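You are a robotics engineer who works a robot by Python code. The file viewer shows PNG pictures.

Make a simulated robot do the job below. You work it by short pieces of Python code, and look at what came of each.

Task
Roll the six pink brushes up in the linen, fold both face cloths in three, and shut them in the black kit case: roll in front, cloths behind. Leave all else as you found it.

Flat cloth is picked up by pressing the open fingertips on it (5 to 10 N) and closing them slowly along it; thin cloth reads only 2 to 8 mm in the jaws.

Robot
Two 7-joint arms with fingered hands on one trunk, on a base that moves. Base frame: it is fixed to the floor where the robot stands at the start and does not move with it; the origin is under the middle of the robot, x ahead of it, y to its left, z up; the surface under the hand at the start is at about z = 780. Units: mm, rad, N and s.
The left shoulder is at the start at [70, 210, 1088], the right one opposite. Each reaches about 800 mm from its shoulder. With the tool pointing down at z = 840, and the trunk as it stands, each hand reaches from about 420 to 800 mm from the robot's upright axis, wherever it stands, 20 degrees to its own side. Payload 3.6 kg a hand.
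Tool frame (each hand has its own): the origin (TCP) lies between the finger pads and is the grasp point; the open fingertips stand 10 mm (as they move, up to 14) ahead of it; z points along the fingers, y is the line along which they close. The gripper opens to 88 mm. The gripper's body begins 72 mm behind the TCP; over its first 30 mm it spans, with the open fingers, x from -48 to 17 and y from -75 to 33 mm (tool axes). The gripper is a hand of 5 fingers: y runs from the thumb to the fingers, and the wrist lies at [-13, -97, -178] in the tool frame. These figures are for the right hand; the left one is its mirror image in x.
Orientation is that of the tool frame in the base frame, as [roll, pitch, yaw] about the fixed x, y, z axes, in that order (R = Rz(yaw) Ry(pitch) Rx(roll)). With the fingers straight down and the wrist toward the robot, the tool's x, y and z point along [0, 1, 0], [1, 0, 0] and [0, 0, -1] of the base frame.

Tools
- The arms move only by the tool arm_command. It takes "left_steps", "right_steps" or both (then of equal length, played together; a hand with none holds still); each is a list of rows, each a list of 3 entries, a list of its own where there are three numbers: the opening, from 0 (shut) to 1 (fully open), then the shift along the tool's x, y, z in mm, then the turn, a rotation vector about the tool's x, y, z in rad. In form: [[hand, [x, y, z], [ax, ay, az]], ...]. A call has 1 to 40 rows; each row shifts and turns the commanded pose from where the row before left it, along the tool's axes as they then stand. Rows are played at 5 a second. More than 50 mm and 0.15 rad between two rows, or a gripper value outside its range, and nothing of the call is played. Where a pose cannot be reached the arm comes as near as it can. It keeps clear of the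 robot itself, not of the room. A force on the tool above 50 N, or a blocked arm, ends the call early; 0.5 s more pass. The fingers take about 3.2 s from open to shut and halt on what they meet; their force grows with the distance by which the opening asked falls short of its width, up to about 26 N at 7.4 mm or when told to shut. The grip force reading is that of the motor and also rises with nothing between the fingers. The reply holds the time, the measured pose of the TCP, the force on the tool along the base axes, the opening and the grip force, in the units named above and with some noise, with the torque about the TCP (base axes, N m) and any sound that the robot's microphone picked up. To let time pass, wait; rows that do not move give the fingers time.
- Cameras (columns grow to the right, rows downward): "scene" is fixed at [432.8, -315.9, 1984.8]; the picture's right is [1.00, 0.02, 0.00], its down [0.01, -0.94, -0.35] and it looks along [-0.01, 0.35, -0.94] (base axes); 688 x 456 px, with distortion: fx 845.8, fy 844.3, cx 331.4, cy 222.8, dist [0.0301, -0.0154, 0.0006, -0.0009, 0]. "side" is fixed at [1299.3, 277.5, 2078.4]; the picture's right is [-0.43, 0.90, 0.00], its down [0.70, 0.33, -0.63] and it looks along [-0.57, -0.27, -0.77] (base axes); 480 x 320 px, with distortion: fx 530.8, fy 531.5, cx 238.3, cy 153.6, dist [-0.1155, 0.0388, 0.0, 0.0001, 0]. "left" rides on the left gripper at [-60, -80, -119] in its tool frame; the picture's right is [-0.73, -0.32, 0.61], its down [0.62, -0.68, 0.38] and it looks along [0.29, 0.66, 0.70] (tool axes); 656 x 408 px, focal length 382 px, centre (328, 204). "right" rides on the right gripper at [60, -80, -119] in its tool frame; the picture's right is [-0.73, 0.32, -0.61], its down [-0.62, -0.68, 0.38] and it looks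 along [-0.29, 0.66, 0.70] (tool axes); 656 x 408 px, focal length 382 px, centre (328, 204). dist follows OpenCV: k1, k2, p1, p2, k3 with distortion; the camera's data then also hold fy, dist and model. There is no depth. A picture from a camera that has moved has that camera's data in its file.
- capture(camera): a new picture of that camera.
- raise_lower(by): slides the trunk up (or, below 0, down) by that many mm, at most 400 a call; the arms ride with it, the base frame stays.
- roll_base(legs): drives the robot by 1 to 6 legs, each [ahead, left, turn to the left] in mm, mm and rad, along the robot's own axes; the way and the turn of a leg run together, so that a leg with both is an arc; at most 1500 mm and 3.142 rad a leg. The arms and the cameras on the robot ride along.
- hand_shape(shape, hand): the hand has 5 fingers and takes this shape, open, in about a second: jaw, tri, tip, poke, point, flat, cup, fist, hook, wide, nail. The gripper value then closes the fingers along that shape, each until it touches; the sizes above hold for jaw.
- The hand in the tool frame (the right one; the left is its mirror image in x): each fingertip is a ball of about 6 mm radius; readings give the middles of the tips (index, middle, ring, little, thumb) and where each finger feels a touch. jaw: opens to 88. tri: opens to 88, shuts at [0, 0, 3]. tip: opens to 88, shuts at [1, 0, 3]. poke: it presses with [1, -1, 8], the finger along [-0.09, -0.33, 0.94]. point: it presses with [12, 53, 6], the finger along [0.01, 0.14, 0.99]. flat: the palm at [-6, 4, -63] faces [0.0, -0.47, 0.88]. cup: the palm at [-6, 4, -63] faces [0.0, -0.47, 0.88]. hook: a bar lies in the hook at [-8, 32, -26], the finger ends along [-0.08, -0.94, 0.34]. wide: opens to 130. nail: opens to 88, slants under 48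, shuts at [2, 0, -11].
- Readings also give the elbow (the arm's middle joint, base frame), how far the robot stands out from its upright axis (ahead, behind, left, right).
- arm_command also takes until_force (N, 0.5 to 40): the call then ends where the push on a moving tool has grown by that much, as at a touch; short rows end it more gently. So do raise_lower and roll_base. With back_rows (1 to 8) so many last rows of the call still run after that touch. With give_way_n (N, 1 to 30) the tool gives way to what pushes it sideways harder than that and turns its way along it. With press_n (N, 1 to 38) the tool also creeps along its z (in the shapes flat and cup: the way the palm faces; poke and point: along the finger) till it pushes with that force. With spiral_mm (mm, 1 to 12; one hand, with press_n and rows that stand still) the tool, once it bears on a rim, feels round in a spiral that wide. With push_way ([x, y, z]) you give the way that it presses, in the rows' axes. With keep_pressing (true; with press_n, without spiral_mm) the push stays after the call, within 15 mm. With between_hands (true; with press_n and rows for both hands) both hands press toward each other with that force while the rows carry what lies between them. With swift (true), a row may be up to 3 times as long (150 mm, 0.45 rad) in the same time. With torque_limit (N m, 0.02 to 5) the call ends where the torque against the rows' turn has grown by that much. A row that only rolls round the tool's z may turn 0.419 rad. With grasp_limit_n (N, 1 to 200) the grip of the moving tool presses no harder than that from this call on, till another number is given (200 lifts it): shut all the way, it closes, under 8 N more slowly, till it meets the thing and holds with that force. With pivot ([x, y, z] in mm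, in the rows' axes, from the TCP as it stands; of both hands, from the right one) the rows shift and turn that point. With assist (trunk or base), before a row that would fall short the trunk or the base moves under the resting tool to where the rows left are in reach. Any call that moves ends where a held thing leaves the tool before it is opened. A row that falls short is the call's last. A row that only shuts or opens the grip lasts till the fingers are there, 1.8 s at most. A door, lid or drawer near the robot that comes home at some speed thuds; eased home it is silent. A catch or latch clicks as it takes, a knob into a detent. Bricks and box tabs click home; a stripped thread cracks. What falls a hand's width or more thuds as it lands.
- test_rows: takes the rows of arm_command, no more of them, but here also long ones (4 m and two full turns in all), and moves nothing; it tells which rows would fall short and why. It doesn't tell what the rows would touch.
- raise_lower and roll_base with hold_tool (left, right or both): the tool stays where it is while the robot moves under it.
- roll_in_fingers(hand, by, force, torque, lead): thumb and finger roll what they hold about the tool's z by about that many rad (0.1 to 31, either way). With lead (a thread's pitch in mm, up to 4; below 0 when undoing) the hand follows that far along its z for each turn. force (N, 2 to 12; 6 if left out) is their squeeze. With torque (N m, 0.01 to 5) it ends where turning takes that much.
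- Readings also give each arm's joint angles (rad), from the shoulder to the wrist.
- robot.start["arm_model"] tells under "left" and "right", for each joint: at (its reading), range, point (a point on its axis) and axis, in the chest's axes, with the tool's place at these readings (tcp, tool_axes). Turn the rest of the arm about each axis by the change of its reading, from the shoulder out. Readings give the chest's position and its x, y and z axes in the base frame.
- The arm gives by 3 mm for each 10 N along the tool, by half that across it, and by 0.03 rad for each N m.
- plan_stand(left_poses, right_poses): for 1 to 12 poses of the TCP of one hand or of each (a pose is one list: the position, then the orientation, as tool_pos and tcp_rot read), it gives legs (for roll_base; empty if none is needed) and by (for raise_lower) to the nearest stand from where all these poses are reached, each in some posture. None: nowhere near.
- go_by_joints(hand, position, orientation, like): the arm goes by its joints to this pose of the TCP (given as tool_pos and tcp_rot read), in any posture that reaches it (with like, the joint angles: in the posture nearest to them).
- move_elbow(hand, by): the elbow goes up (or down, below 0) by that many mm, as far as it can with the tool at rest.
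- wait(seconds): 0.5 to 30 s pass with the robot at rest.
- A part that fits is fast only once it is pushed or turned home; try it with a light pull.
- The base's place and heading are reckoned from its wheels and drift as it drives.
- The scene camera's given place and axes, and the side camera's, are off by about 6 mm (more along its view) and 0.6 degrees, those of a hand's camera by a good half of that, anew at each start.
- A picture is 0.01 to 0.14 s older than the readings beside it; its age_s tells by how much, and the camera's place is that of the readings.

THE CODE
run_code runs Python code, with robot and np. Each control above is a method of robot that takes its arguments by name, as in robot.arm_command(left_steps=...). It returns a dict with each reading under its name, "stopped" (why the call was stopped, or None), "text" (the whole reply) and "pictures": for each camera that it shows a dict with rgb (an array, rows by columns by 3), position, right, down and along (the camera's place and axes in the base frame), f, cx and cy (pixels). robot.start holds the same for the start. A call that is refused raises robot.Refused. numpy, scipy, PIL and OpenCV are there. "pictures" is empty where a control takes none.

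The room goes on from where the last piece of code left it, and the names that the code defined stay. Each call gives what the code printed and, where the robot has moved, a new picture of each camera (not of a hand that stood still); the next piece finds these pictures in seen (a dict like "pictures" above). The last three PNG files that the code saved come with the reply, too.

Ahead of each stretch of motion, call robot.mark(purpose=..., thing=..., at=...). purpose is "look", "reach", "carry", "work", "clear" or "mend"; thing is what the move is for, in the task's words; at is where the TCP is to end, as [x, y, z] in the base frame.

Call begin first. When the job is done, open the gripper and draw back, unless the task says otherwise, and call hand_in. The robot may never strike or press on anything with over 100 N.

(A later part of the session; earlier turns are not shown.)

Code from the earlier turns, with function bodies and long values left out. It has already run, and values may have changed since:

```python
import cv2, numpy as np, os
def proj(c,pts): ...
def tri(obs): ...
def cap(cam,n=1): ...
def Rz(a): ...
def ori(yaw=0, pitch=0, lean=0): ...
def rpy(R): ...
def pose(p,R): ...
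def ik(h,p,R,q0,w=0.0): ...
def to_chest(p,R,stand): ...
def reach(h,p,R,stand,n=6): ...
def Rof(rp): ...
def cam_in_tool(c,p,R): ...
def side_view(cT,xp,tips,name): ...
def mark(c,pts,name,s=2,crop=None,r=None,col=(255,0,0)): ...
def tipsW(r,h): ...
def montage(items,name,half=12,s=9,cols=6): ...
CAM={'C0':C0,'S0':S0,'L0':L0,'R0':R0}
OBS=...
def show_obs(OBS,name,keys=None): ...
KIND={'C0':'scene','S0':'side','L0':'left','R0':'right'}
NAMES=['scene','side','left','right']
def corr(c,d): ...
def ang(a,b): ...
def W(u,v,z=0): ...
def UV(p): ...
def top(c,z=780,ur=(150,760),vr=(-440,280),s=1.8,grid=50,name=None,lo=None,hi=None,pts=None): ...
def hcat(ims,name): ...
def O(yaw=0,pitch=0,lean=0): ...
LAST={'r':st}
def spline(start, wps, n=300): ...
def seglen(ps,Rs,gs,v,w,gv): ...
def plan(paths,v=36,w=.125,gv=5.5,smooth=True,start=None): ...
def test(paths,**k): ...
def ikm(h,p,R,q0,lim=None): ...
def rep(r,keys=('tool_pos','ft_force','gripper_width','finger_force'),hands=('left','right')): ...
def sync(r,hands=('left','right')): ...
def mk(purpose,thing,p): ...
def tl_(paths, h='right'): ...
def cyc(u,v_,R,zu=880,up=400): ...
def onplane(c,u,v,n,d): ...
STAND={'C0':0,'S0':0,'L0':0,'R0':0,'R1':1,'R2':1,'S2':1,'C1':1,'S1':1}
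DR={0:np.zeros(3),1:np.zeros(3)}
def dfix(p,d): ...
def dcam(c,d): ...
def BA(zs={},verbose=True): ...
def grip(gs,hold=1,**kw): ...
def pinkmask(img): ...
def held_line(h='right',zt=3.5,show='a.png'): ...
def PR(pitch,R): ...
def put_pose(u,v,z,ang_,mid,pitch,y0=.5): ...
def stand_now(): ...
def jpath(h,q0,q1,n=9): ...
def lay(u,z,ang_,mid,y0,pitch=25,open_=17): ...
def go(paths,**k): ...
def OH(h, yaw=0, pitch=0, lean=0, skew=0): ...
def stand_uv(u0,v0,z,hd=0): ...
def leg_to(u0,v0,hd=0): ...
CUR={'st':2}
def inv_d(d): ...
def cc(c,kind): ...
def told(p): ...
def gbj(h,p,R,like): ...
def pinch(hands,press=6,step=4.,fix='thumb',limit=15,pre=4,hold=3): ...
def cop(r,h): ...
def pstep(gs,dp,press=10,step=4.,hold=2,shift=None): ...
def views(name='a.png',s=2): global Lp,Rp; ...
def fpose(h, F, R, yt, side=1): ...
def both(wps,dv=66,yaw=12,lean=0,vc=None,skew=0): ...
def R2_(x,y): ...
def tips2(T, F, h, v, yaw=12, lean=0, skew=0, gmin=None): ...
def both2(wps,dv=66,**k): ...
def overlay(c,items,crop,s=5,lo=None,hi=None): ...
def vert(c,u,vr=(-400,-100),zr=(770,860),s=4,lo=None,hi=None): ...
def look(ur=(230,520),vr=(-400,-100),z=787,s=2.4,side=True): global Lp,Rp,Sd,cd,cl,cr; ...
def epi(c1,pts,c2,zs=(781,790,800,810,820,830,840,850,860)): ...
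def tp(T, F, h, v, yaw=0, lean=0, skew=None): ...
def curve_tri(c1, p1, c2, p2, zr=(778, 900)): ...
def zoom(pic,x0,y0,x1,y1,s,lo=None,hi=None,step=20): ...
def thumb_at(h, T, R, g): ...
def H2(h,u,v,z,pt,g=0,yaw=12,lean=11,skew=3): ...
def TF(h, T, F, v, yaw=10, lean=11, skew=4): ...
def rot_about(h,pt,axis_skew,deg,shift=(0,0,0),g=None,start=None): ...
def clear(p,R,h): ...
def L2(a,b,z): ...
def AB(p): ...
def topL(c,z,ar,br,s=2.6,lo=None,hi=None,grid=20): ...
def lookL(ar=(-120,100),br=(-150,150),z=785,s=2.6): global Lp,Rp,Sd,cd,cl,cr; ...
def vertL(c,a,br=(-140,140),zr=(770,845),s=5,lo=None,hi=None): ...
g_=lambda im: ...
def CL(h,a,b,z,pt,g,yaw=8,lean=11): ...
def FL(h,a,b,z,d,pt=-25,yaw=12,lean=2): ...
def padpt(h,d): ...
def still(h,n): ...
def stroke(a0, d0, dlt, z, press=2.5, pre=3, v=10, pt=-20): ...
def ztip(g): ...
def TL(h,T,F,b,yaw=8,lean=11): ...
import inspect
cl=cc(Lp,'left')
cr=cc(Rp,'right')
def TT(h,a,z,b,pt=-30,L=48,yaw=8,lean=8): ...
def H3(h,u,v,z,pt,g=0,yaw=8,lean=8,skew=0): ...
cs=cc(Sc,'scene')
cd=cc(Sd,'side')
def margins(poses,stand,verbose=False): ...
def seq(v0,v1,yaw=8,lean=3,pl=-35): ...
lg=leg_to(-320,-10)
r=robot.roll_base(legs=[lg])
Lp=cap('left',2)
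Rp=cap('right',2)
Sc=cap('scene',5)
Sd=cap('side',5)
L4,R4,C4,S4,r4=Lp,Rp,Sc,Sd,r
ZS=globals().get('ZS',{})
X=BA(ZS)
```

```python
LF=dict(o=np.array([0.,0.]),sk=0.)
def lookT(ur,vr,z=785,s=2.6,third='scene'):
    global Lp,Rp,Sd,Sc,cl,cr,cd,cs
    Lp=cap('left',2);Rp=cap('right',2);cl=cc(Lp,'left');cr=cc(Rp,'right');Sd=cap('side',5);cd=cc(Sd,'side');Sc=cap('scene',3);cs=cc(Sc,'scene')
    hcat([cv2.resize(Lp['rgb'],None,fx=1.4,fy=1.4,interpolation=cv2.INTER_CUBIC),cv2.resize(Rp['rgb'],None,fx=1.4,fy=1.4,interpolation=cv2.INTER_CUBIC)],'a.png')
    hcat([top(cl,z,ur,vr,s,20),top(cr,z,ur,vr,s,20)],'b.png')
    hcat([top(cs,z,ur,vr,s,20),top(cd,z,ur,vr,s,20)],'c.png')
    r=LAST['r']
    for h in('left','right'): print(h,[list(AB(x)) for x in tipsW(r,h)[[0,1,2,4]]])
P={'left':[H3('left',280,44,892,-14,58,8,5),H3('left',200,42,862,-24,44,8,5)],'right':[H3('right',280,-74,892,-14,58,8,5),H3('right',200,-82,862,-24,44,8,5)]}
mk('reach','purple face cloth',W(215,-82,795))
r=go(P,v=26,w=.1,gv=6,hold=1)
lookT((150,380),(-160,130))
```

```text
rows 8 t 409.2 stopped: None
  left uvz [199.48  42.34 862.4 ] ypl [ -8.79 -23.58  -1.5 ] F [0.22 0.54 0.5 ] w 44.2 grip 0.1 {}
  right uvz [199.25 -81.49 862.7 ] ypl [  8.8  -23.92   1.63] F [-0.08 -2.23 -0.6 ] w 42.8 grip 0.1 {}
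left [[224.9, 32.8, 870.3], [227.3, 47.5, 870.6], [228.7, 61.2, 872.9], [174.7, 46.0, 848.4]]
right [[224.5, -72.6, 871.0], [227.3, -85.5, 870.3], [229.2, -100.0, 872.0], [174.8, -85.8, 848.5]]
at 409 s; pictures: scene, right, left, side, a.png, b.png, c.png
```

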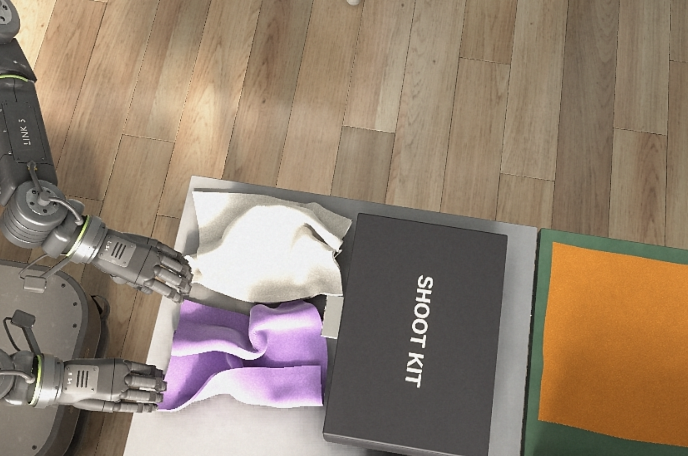

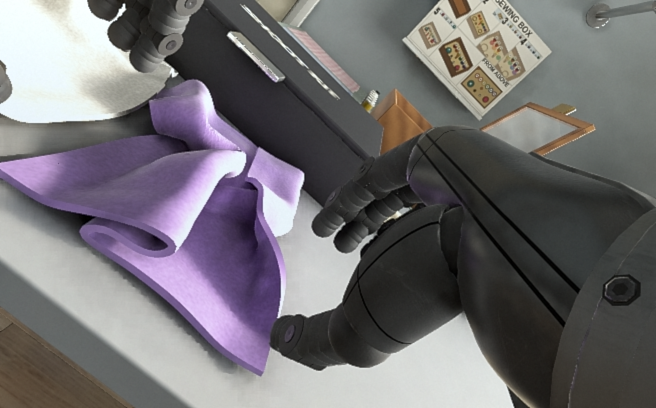

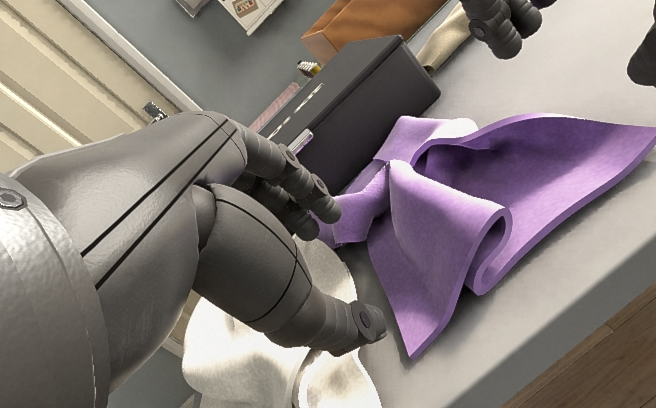

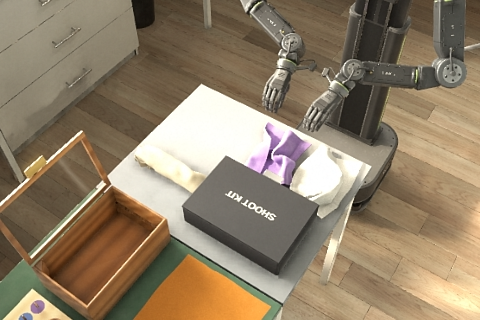

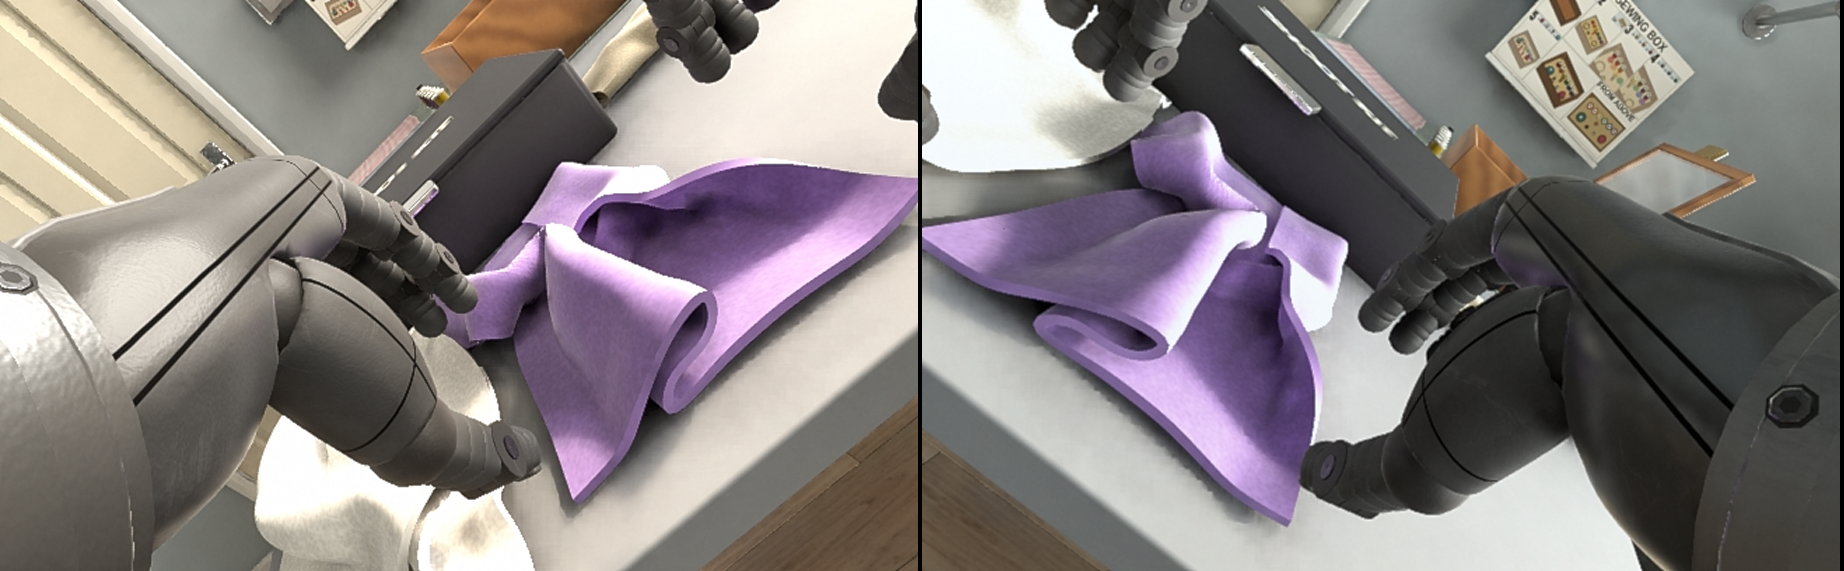

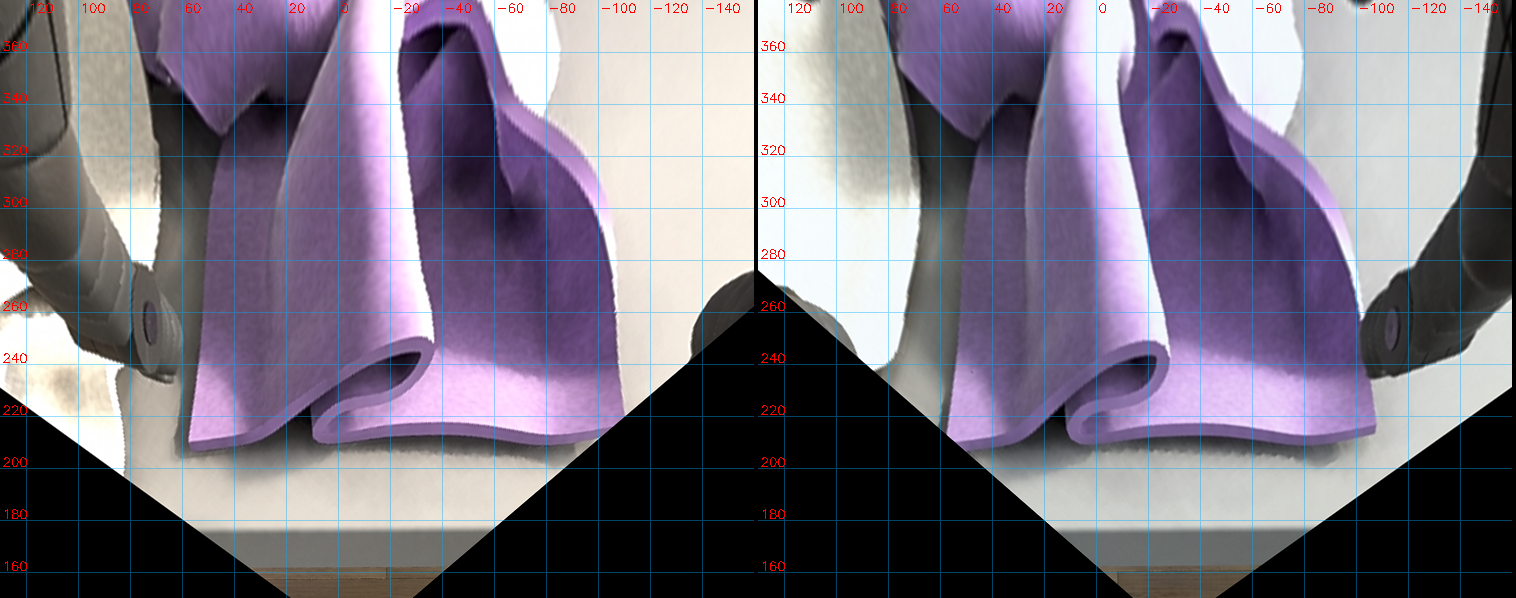

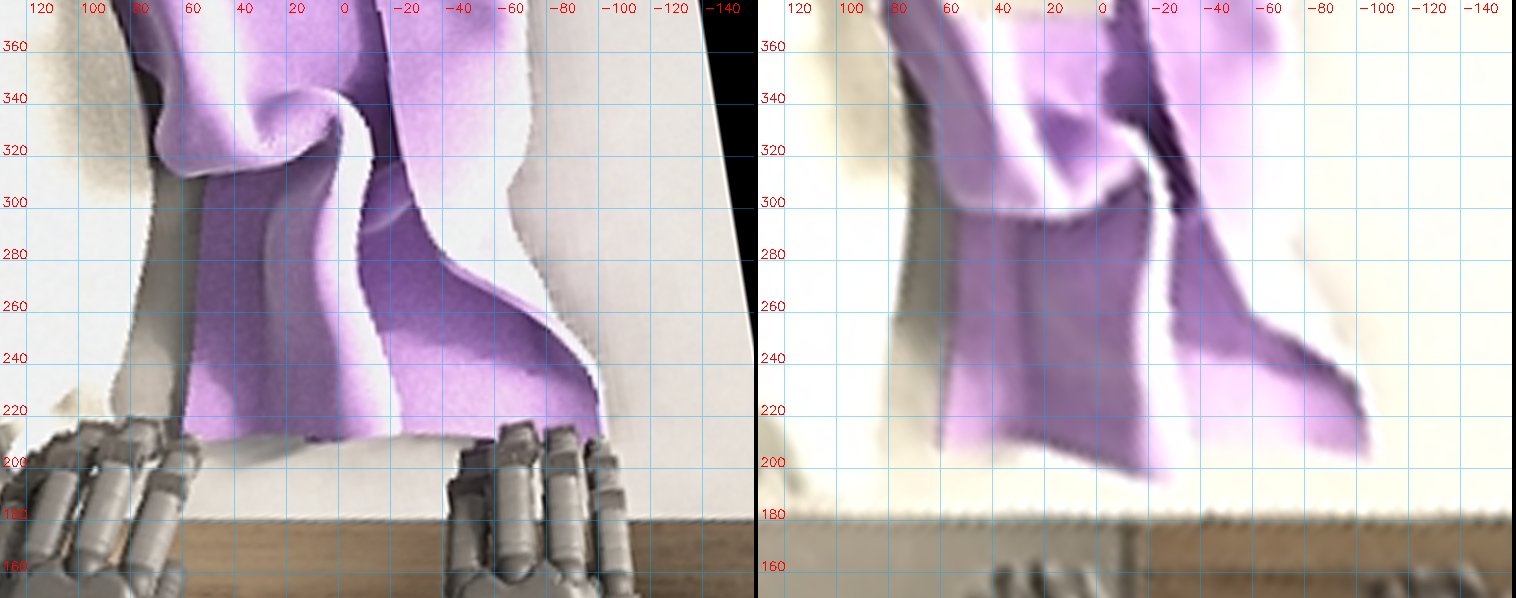

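```python
def FT(h,T,F,bf,yaw=6,lean=11):
    # as TL, but bf is the lateral place of the pinch line at the fingertips
    p,R,g=TL(h,T,F,0,yaw,lean);f=AB(p+R@np.array([0,g/2+6,3]))
    return p+(L2(0,1,0)-L2(0,0,0))*(bf-f[1]),R,g
sync(LAST['r'])
vl,vr=39,-80
P={'left':[FT('left',(166,800),(232,820),vl,6,8),FT('left',(166,772),(236,792.5),vl,6,9)],'right':[FT('right',(166,800),(232,820),vr,6,8),FT('right',(166,772),(237,792.5),vr,6,9)]}
mk('reach','purple face cloth',P['right'][-1][0])
r=go(P,v=[16,9],w=.1,gv=6,hold=2)
lookT((150,330),(-160,130))
```

```text
rows 9 t 411.2 stopped: None
  left uvz [200.37  43.18 784.9 ] ypl [ -6.2  -16.71  -6.88] F [-0.31  0.06  0.7 ] w 61.6 grip 0.0 {}
  right uvz [200.17 -85.7  784.8 ] ypl [  6.12 -16.01   7.27] F [-0.74 -1.83 -0.1 ] w 63.2 grip 0.0 {}
left [[235.2, 33.6, 791.6], [237.1, 47.3, 791.9], [238.4, 61.7, 793.1], [166.3, 47.1, 771.8]]
right [[236.2, -76.2, 791.8], [237.5, -90.4, 790.9], [240.2, -105.3, 791.3], [164.5, -88.9, 771.2]]
at 411 s; pictures: scene, right, left, side, a.png, b.png, c.png
```

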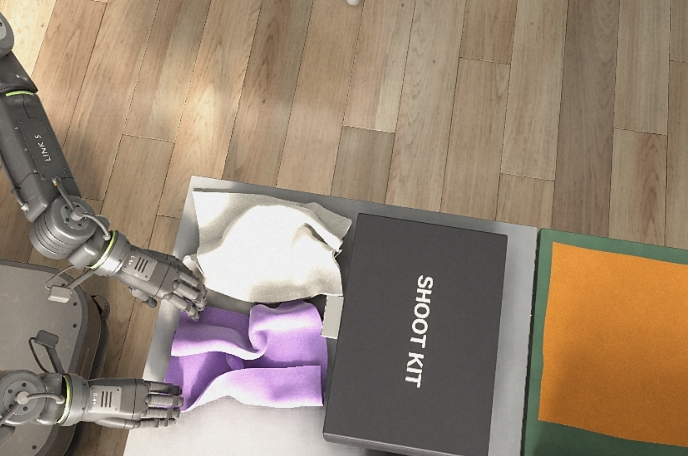

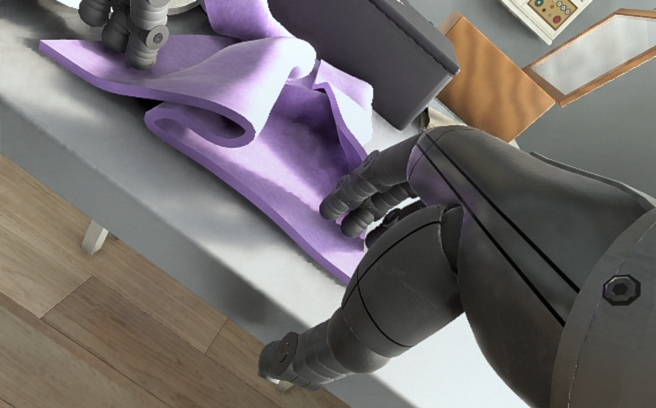

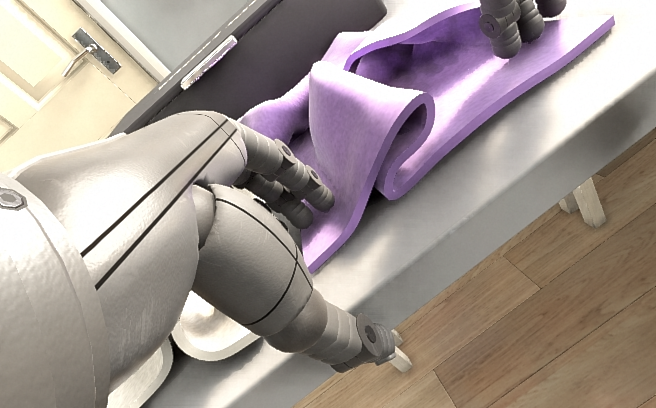

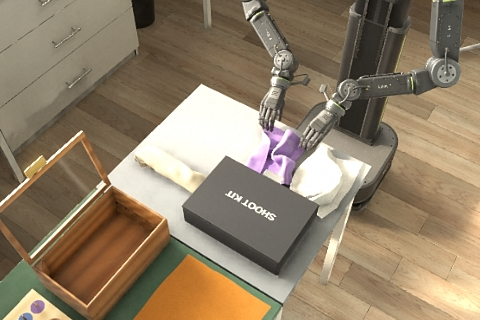

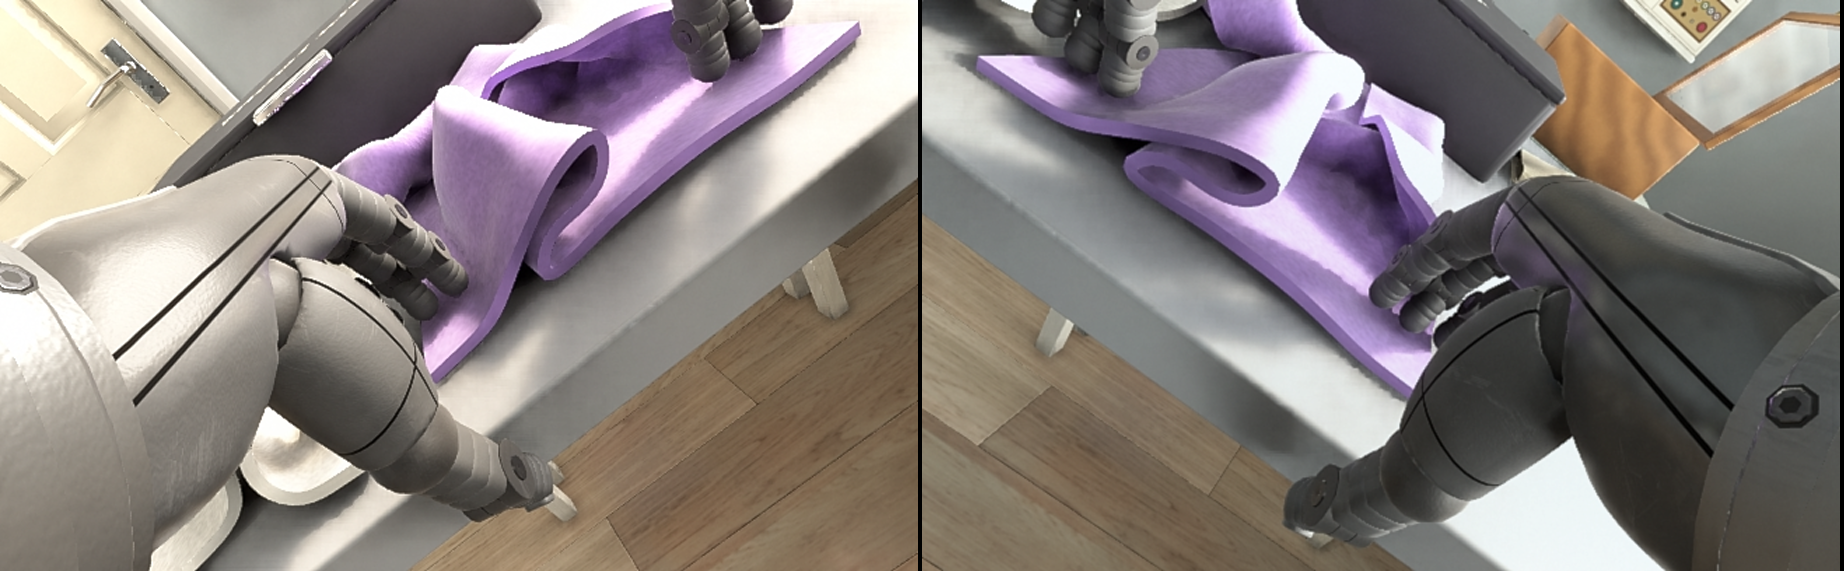

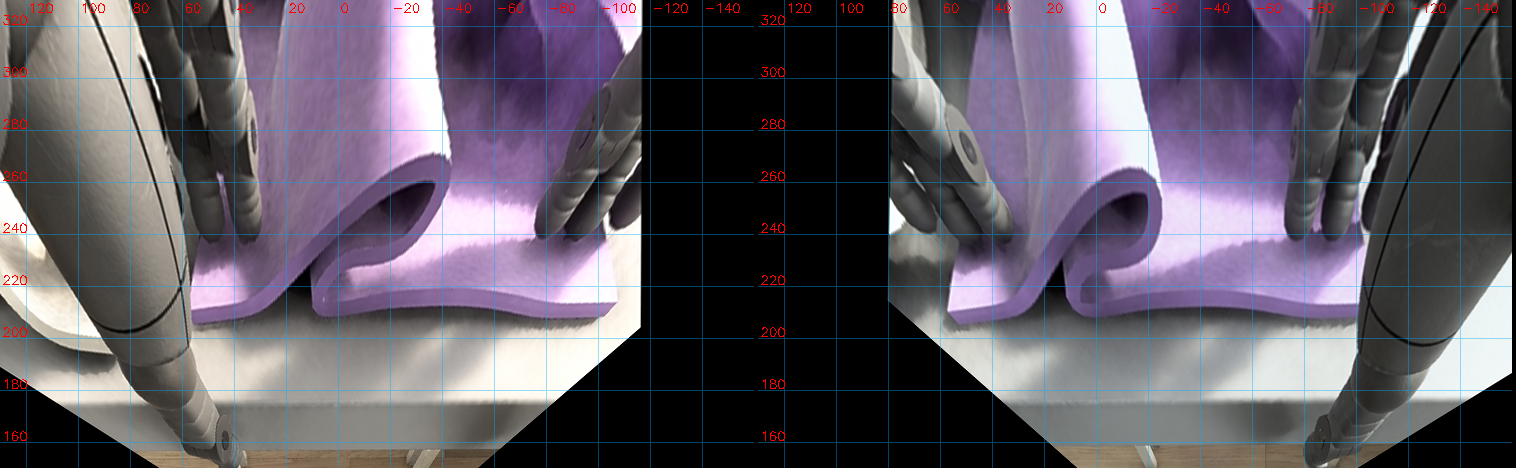

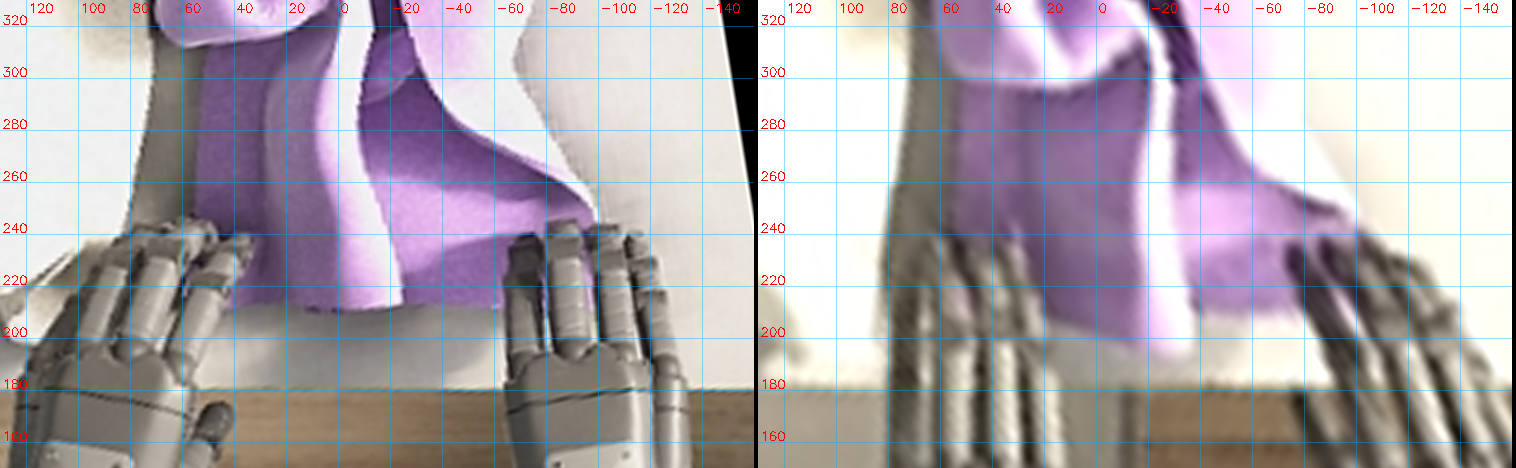

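```python
sync(LAST['r'])
path=[((166,771),(235,790.3),9),((164,769),(212,790),10),((161,767.5),(195,790),11),((159,767.5),(184.5,790),12)]
P={'left':[FT('left',T,F,vl,6,l) for T,F,l in path],'right':[FT('right',T,F,vr,6,l) for T,F,l in path]}
mk('work','purple face cloth',P['right'][-1][0])
try: r=go(P,v=8,w=.07,gv=4.5,hold=1)
except RuntimeError as e: print(e)
lookT((120,330),(-160,130))
```

```text
rows 11 t 414.0 stopped: None
  left uvz [168.99  41.43 780.9 ] ypl [ -7.81 -40.99  -7.37] F [0.65 0.4  1.2 ] w 21.2 grip 0.0 {}
  right uvz [169.65 -82.27 781.1 ] ypl [  8.16 -40.87   6.52] F [-0.37 -2.99 -0.8 ] w 20.5 grip 0.2 {}
left [[182.0, 34.6, 790.4], [187.7, 47.1, 790.7], [184.8, 61.9, 787.6], [158.9, 42.4, 769.2]]
right [[183.5, -73.9, 789.5], [187.4, -88.3, 788.4], [188.6, -102.9, 791.4], [158.5, -83.1, 767.0]]
at 414 s; pictures: scene, right, left, side, a.png, b.png, c.png
```

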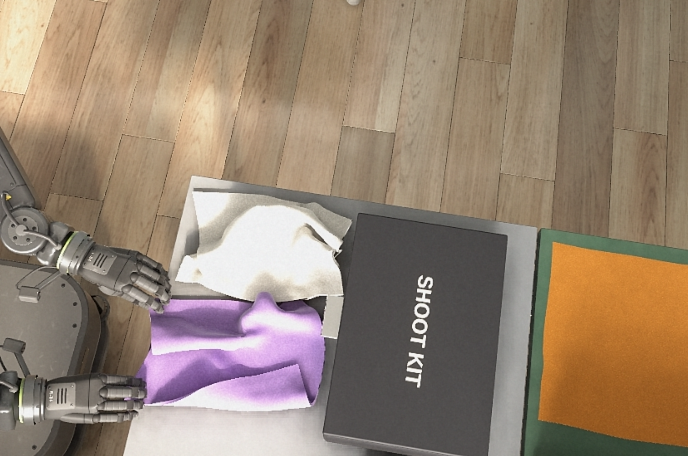

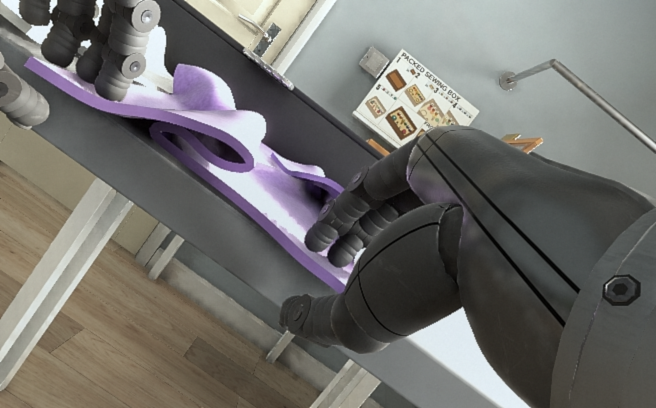

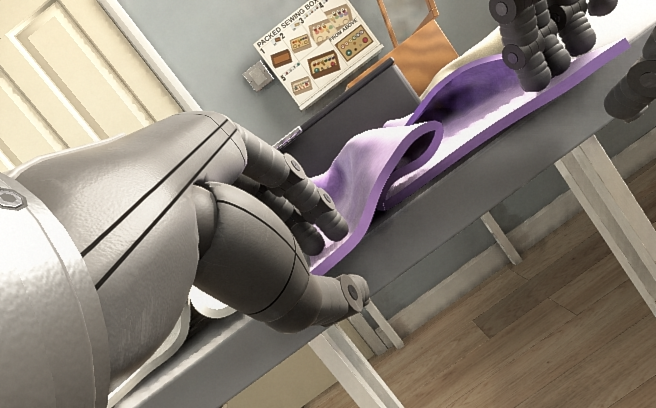

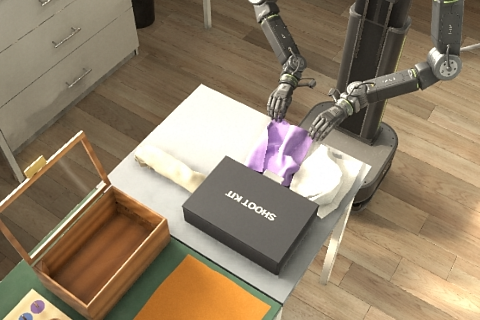

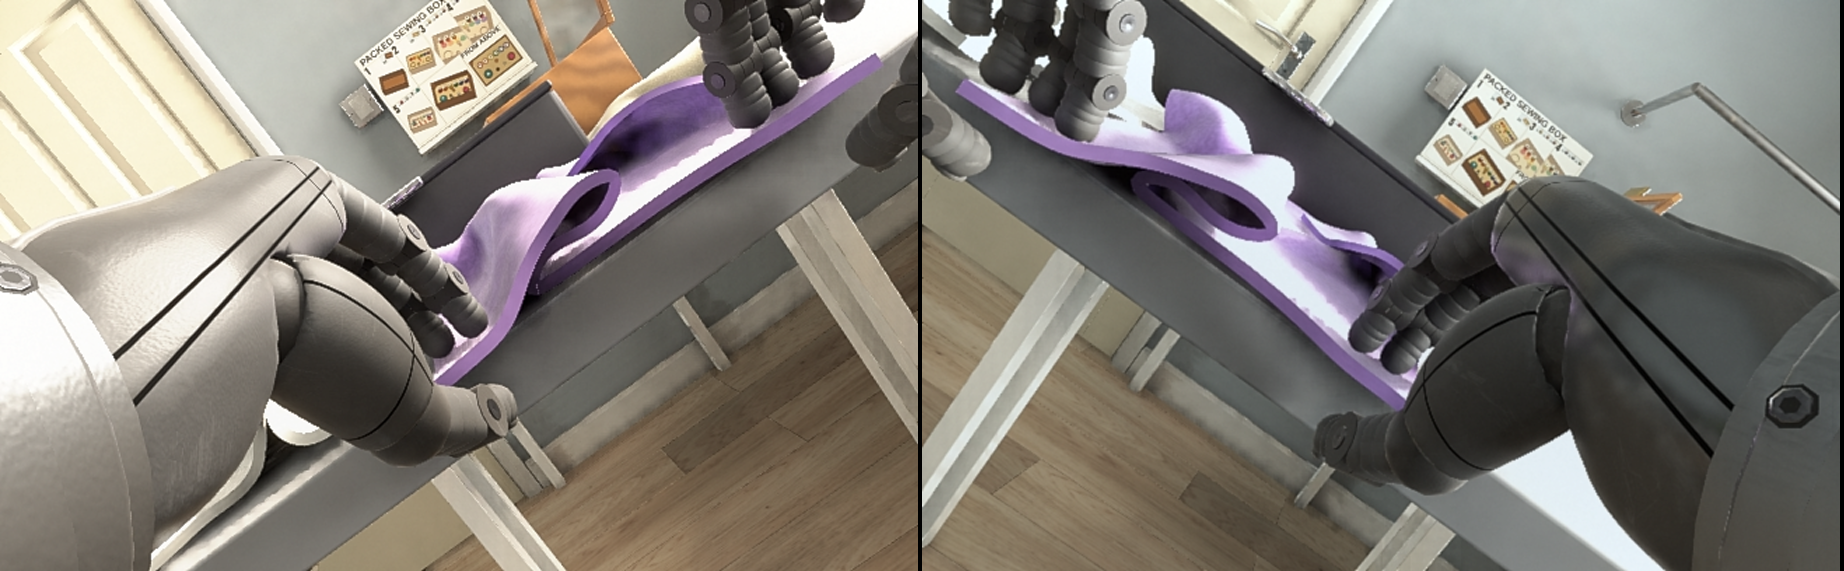

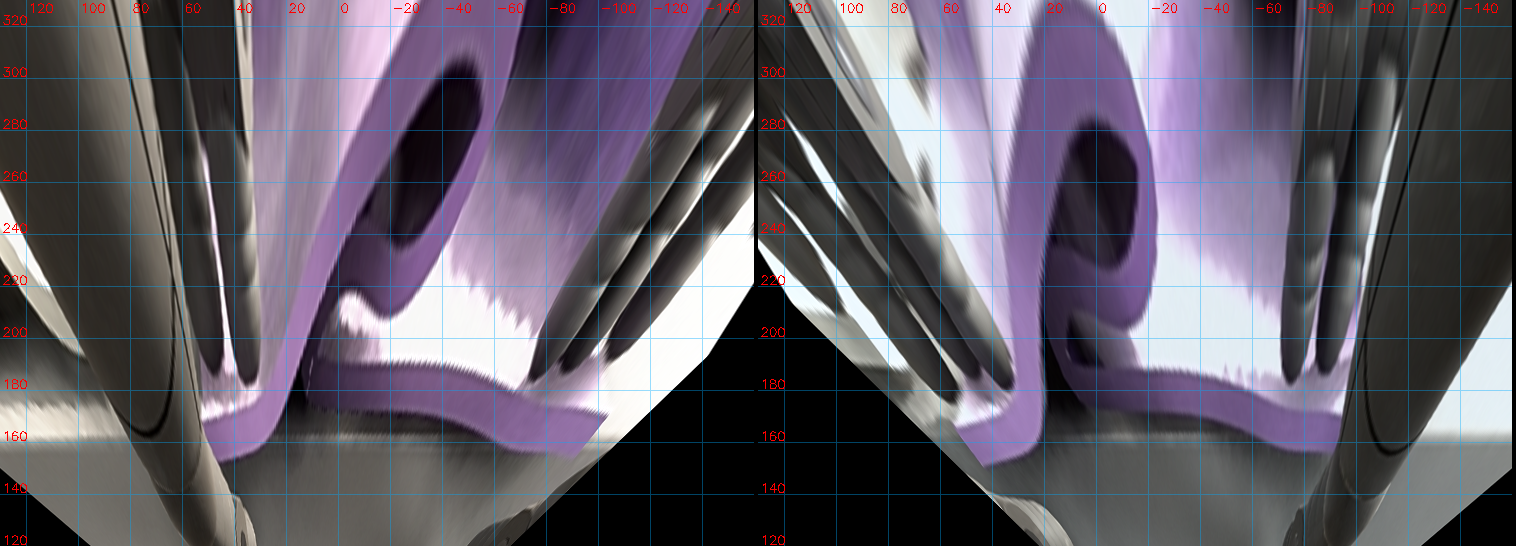

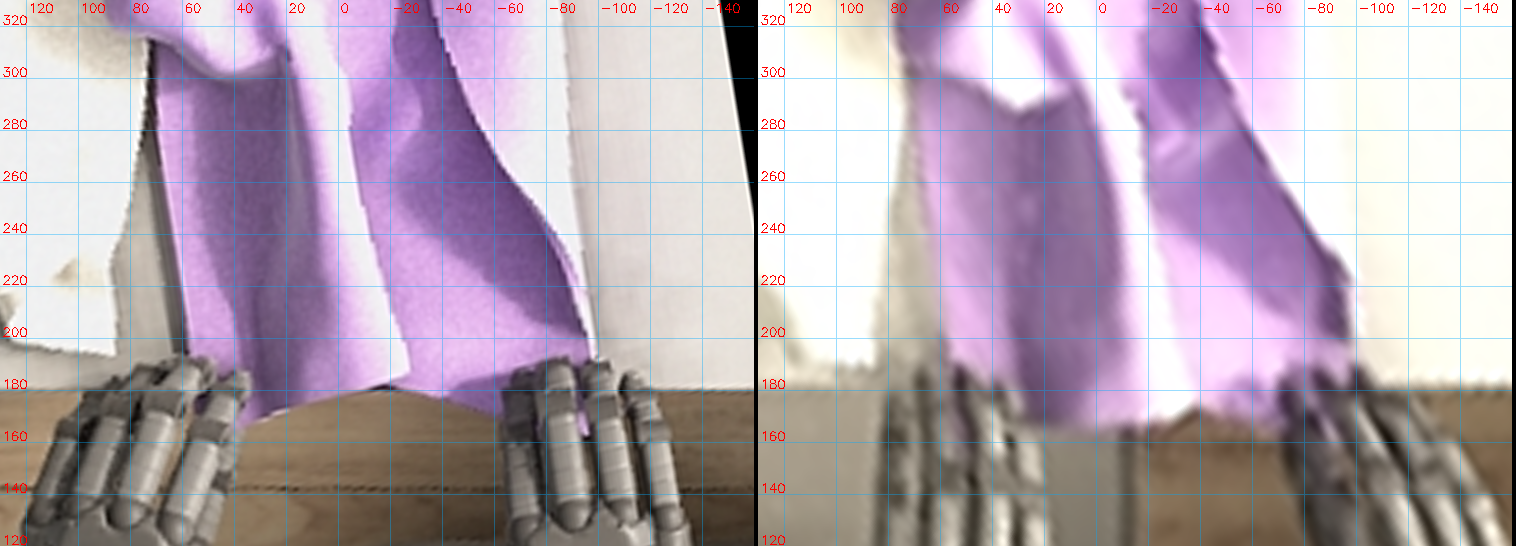

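```python
path=[((161,768.5),(181.5,789.7),12),((167.5,777),(180.5,790),12)]
P={'left':[FT('left',T,F,vl,6,l) for T,F,l in path],'right':[FT('right',T,F,vr+1,6,l) for T,F,l in path]}
for h in P: p,R,g=P[h][-1];P[h].append((p+W(.5,0,.8),R,0))
try: r=go(P,v=6,w=.07,gv=3.5,hold=3,grasp_limit_n=12)
except RuntimeError as e: print(e)
r=LAST['r'];print(r['left_fingertips'],r['right_fingertips'])
lookT((120,460),(-160,130),s=2)
```

```text
rows 10 t 417.0 stopped: None
  left uvz [172.1   40.87 787.  ] ypl [ -8.18 -44.59  -6.6 ] F [0.35 0.35 3.  ] w 4.4 grip 12.2 {}
  right uvz [172.8 -80.3 786.7] ypl [  8.71 -44.52   5.79] F [-0.58 -3.62 -1.1 ] w 8.3 grip 11.8 {}
[[-5.9, 9.9, 2.7], [9.5, 8.6, 3.3], [22.7, 4.0, 0.2], [36.0, 4.8, -10.4], [-1.0, -3.1, 0.5]] [[4.8, 9.0, 3.0], [-10.6, 11.4, 4.1], [-23.7, 6.6, 0.7], [-35.7, 7.2, -10.2], [1.6, -4.7, 0.5]]
left [[179.6, 33.6, 792.5], [182.5, 48.5, 789.9], [180.1, 62.5, 787.8], [170.0, 40.1, 784.6]]
right [[180.1, -74.0, 791.2], [185.9, -88.5, 791.0], [183.2, -102.5, 789.1], [169.5, -79.1, 783.2]]
at 417 s; pictures: scene, right, left, side, a.png, b.png, c.png
```

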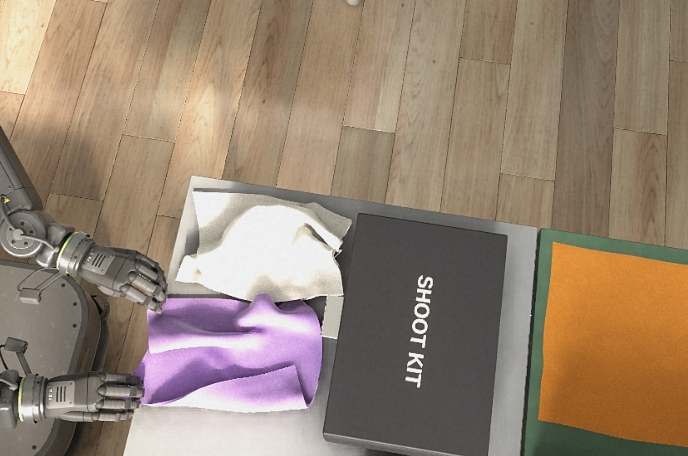

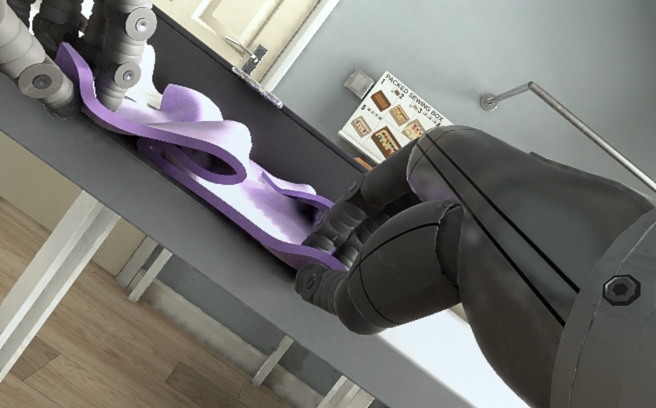

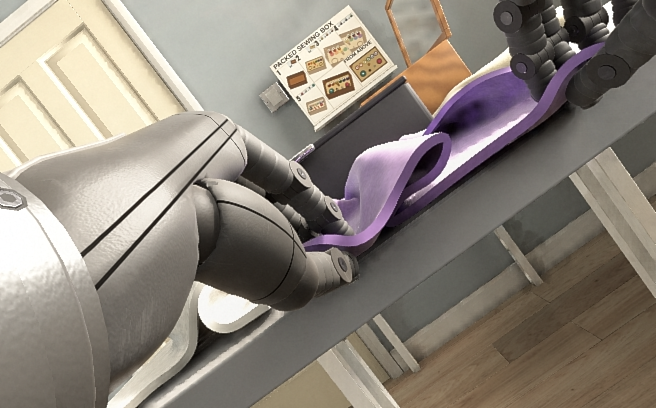

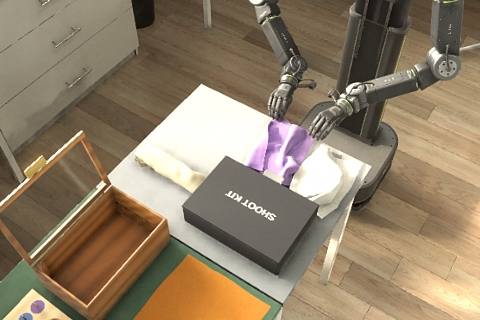

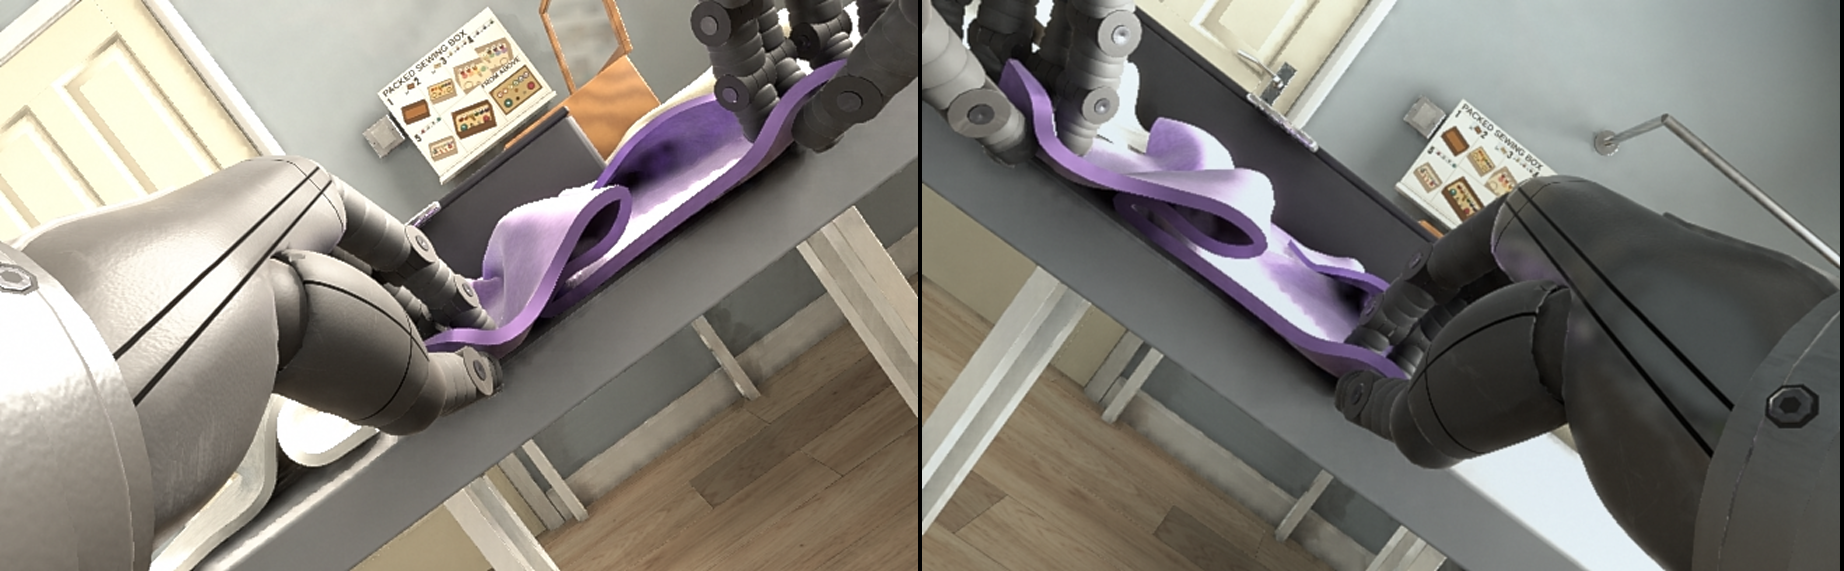

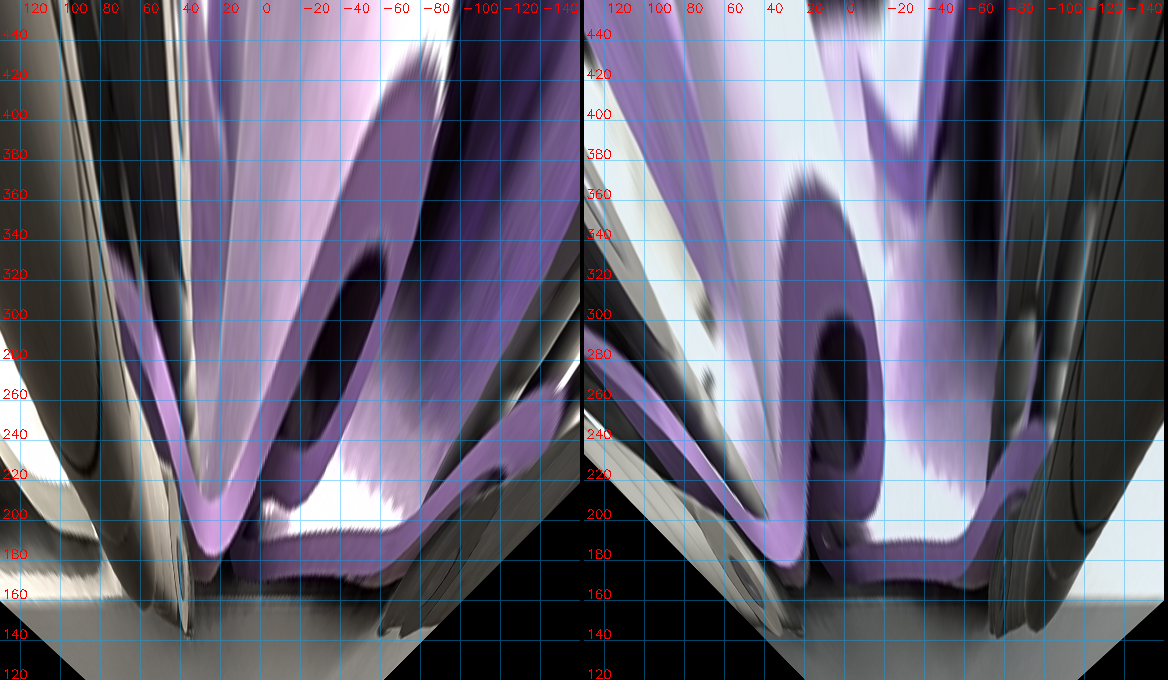

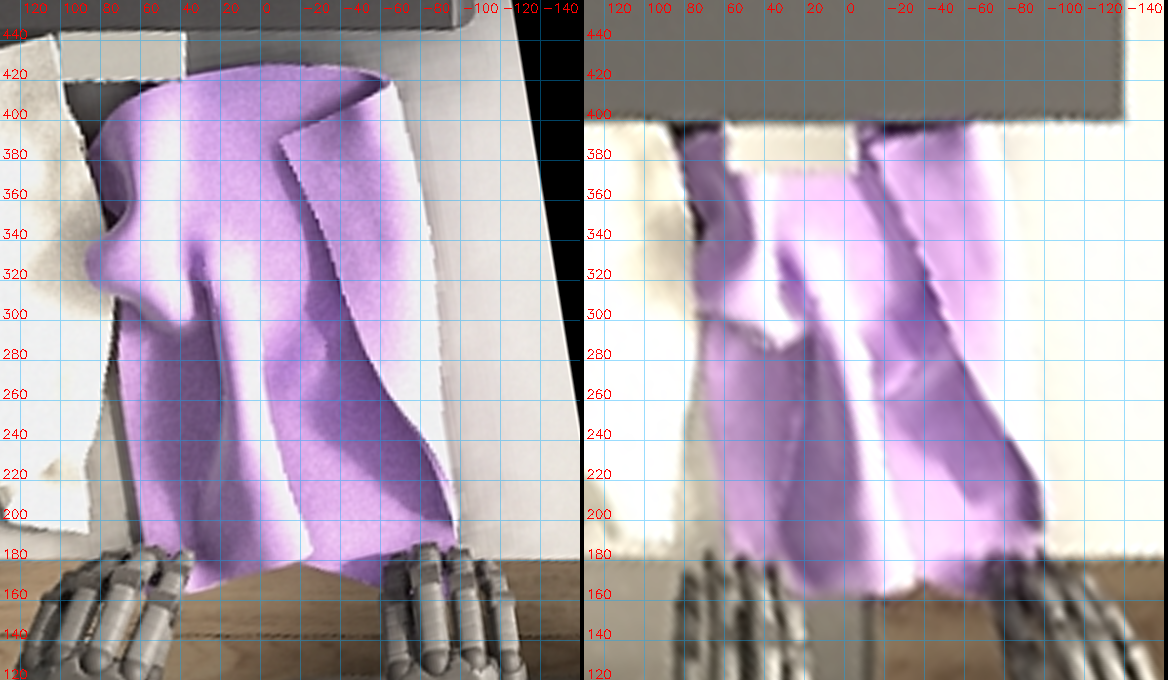

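```python
sync(LAST['r'])
P={'left':[H3('left',170,36,812,-44,0,6,11),H3('left',162,10,880,-42,0,4,7),H3('left',152,-25,965,-38,0,2,4),H3('left',146,-48,1042,-35,0,2,3)],
   'right':[H3('right',170,-92,812,-44,0,6,11),H3('right',162,-155,880,-42,0,4,7),H3('right',152,-212,965,-38,0,2,4),H3('right',146,-240,1042,-35,0,2,3)]}
mk('work','purple face cloth',P['right'][-1][0])
ok=True
try: r=go(P,v=24,w=.08,hold=3)
except RuntimeError as e: print(e);ok=False
def pics():
    global Lp,Rp,Sd,Sc,cl,cr,cd,cs
    Lp=cap('left',2);Rp=cap('right',2);cl=cc(Lp,'left');cr=cc(Rp,'right');Sd=cap('side',4);cd=cc(Sd,'side');Sc=cap('scene',2);cs=cc(Sc,'scene')
    hcat([cv2.resize(Lp['rgb'],None,fx=1.4,fy=1.4,interpolation=cv2.INTER_CUBIC),cv2.resize(Rp['rgb'],None,fx=1.4,fy=1.4,interpolation=cv2.INTER_CUBIC)],'a.png')
if ok:
    pics()
    hcat([vert(cd,150,(-320,40),(760,1070),2.4),cv2.resize(Sd['rgb'][20:170,180:350],None,fx=5,fy=5,interpolation=cv2.INTER_CUBIC)],'b.png')
```

```text
rows 16 t 421.4 stopped: None
  left uvz [ 146.8   -48.21 1040.6 ] ypl [ -2.41 -34.69  -1.6 ] F [0.54 0.48 0.5 ] w 4.1 grip 12.0 {}
  right uvz [ 146.57 -239.95 1041.7 ] ypl [  2.6  -34.92   1.47] F [-0.26 -2.36 -1.  ] w 6.4 grip 12.0 {}
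at 422 s; pictures: scene, right, left, side, a.png, b.png
```

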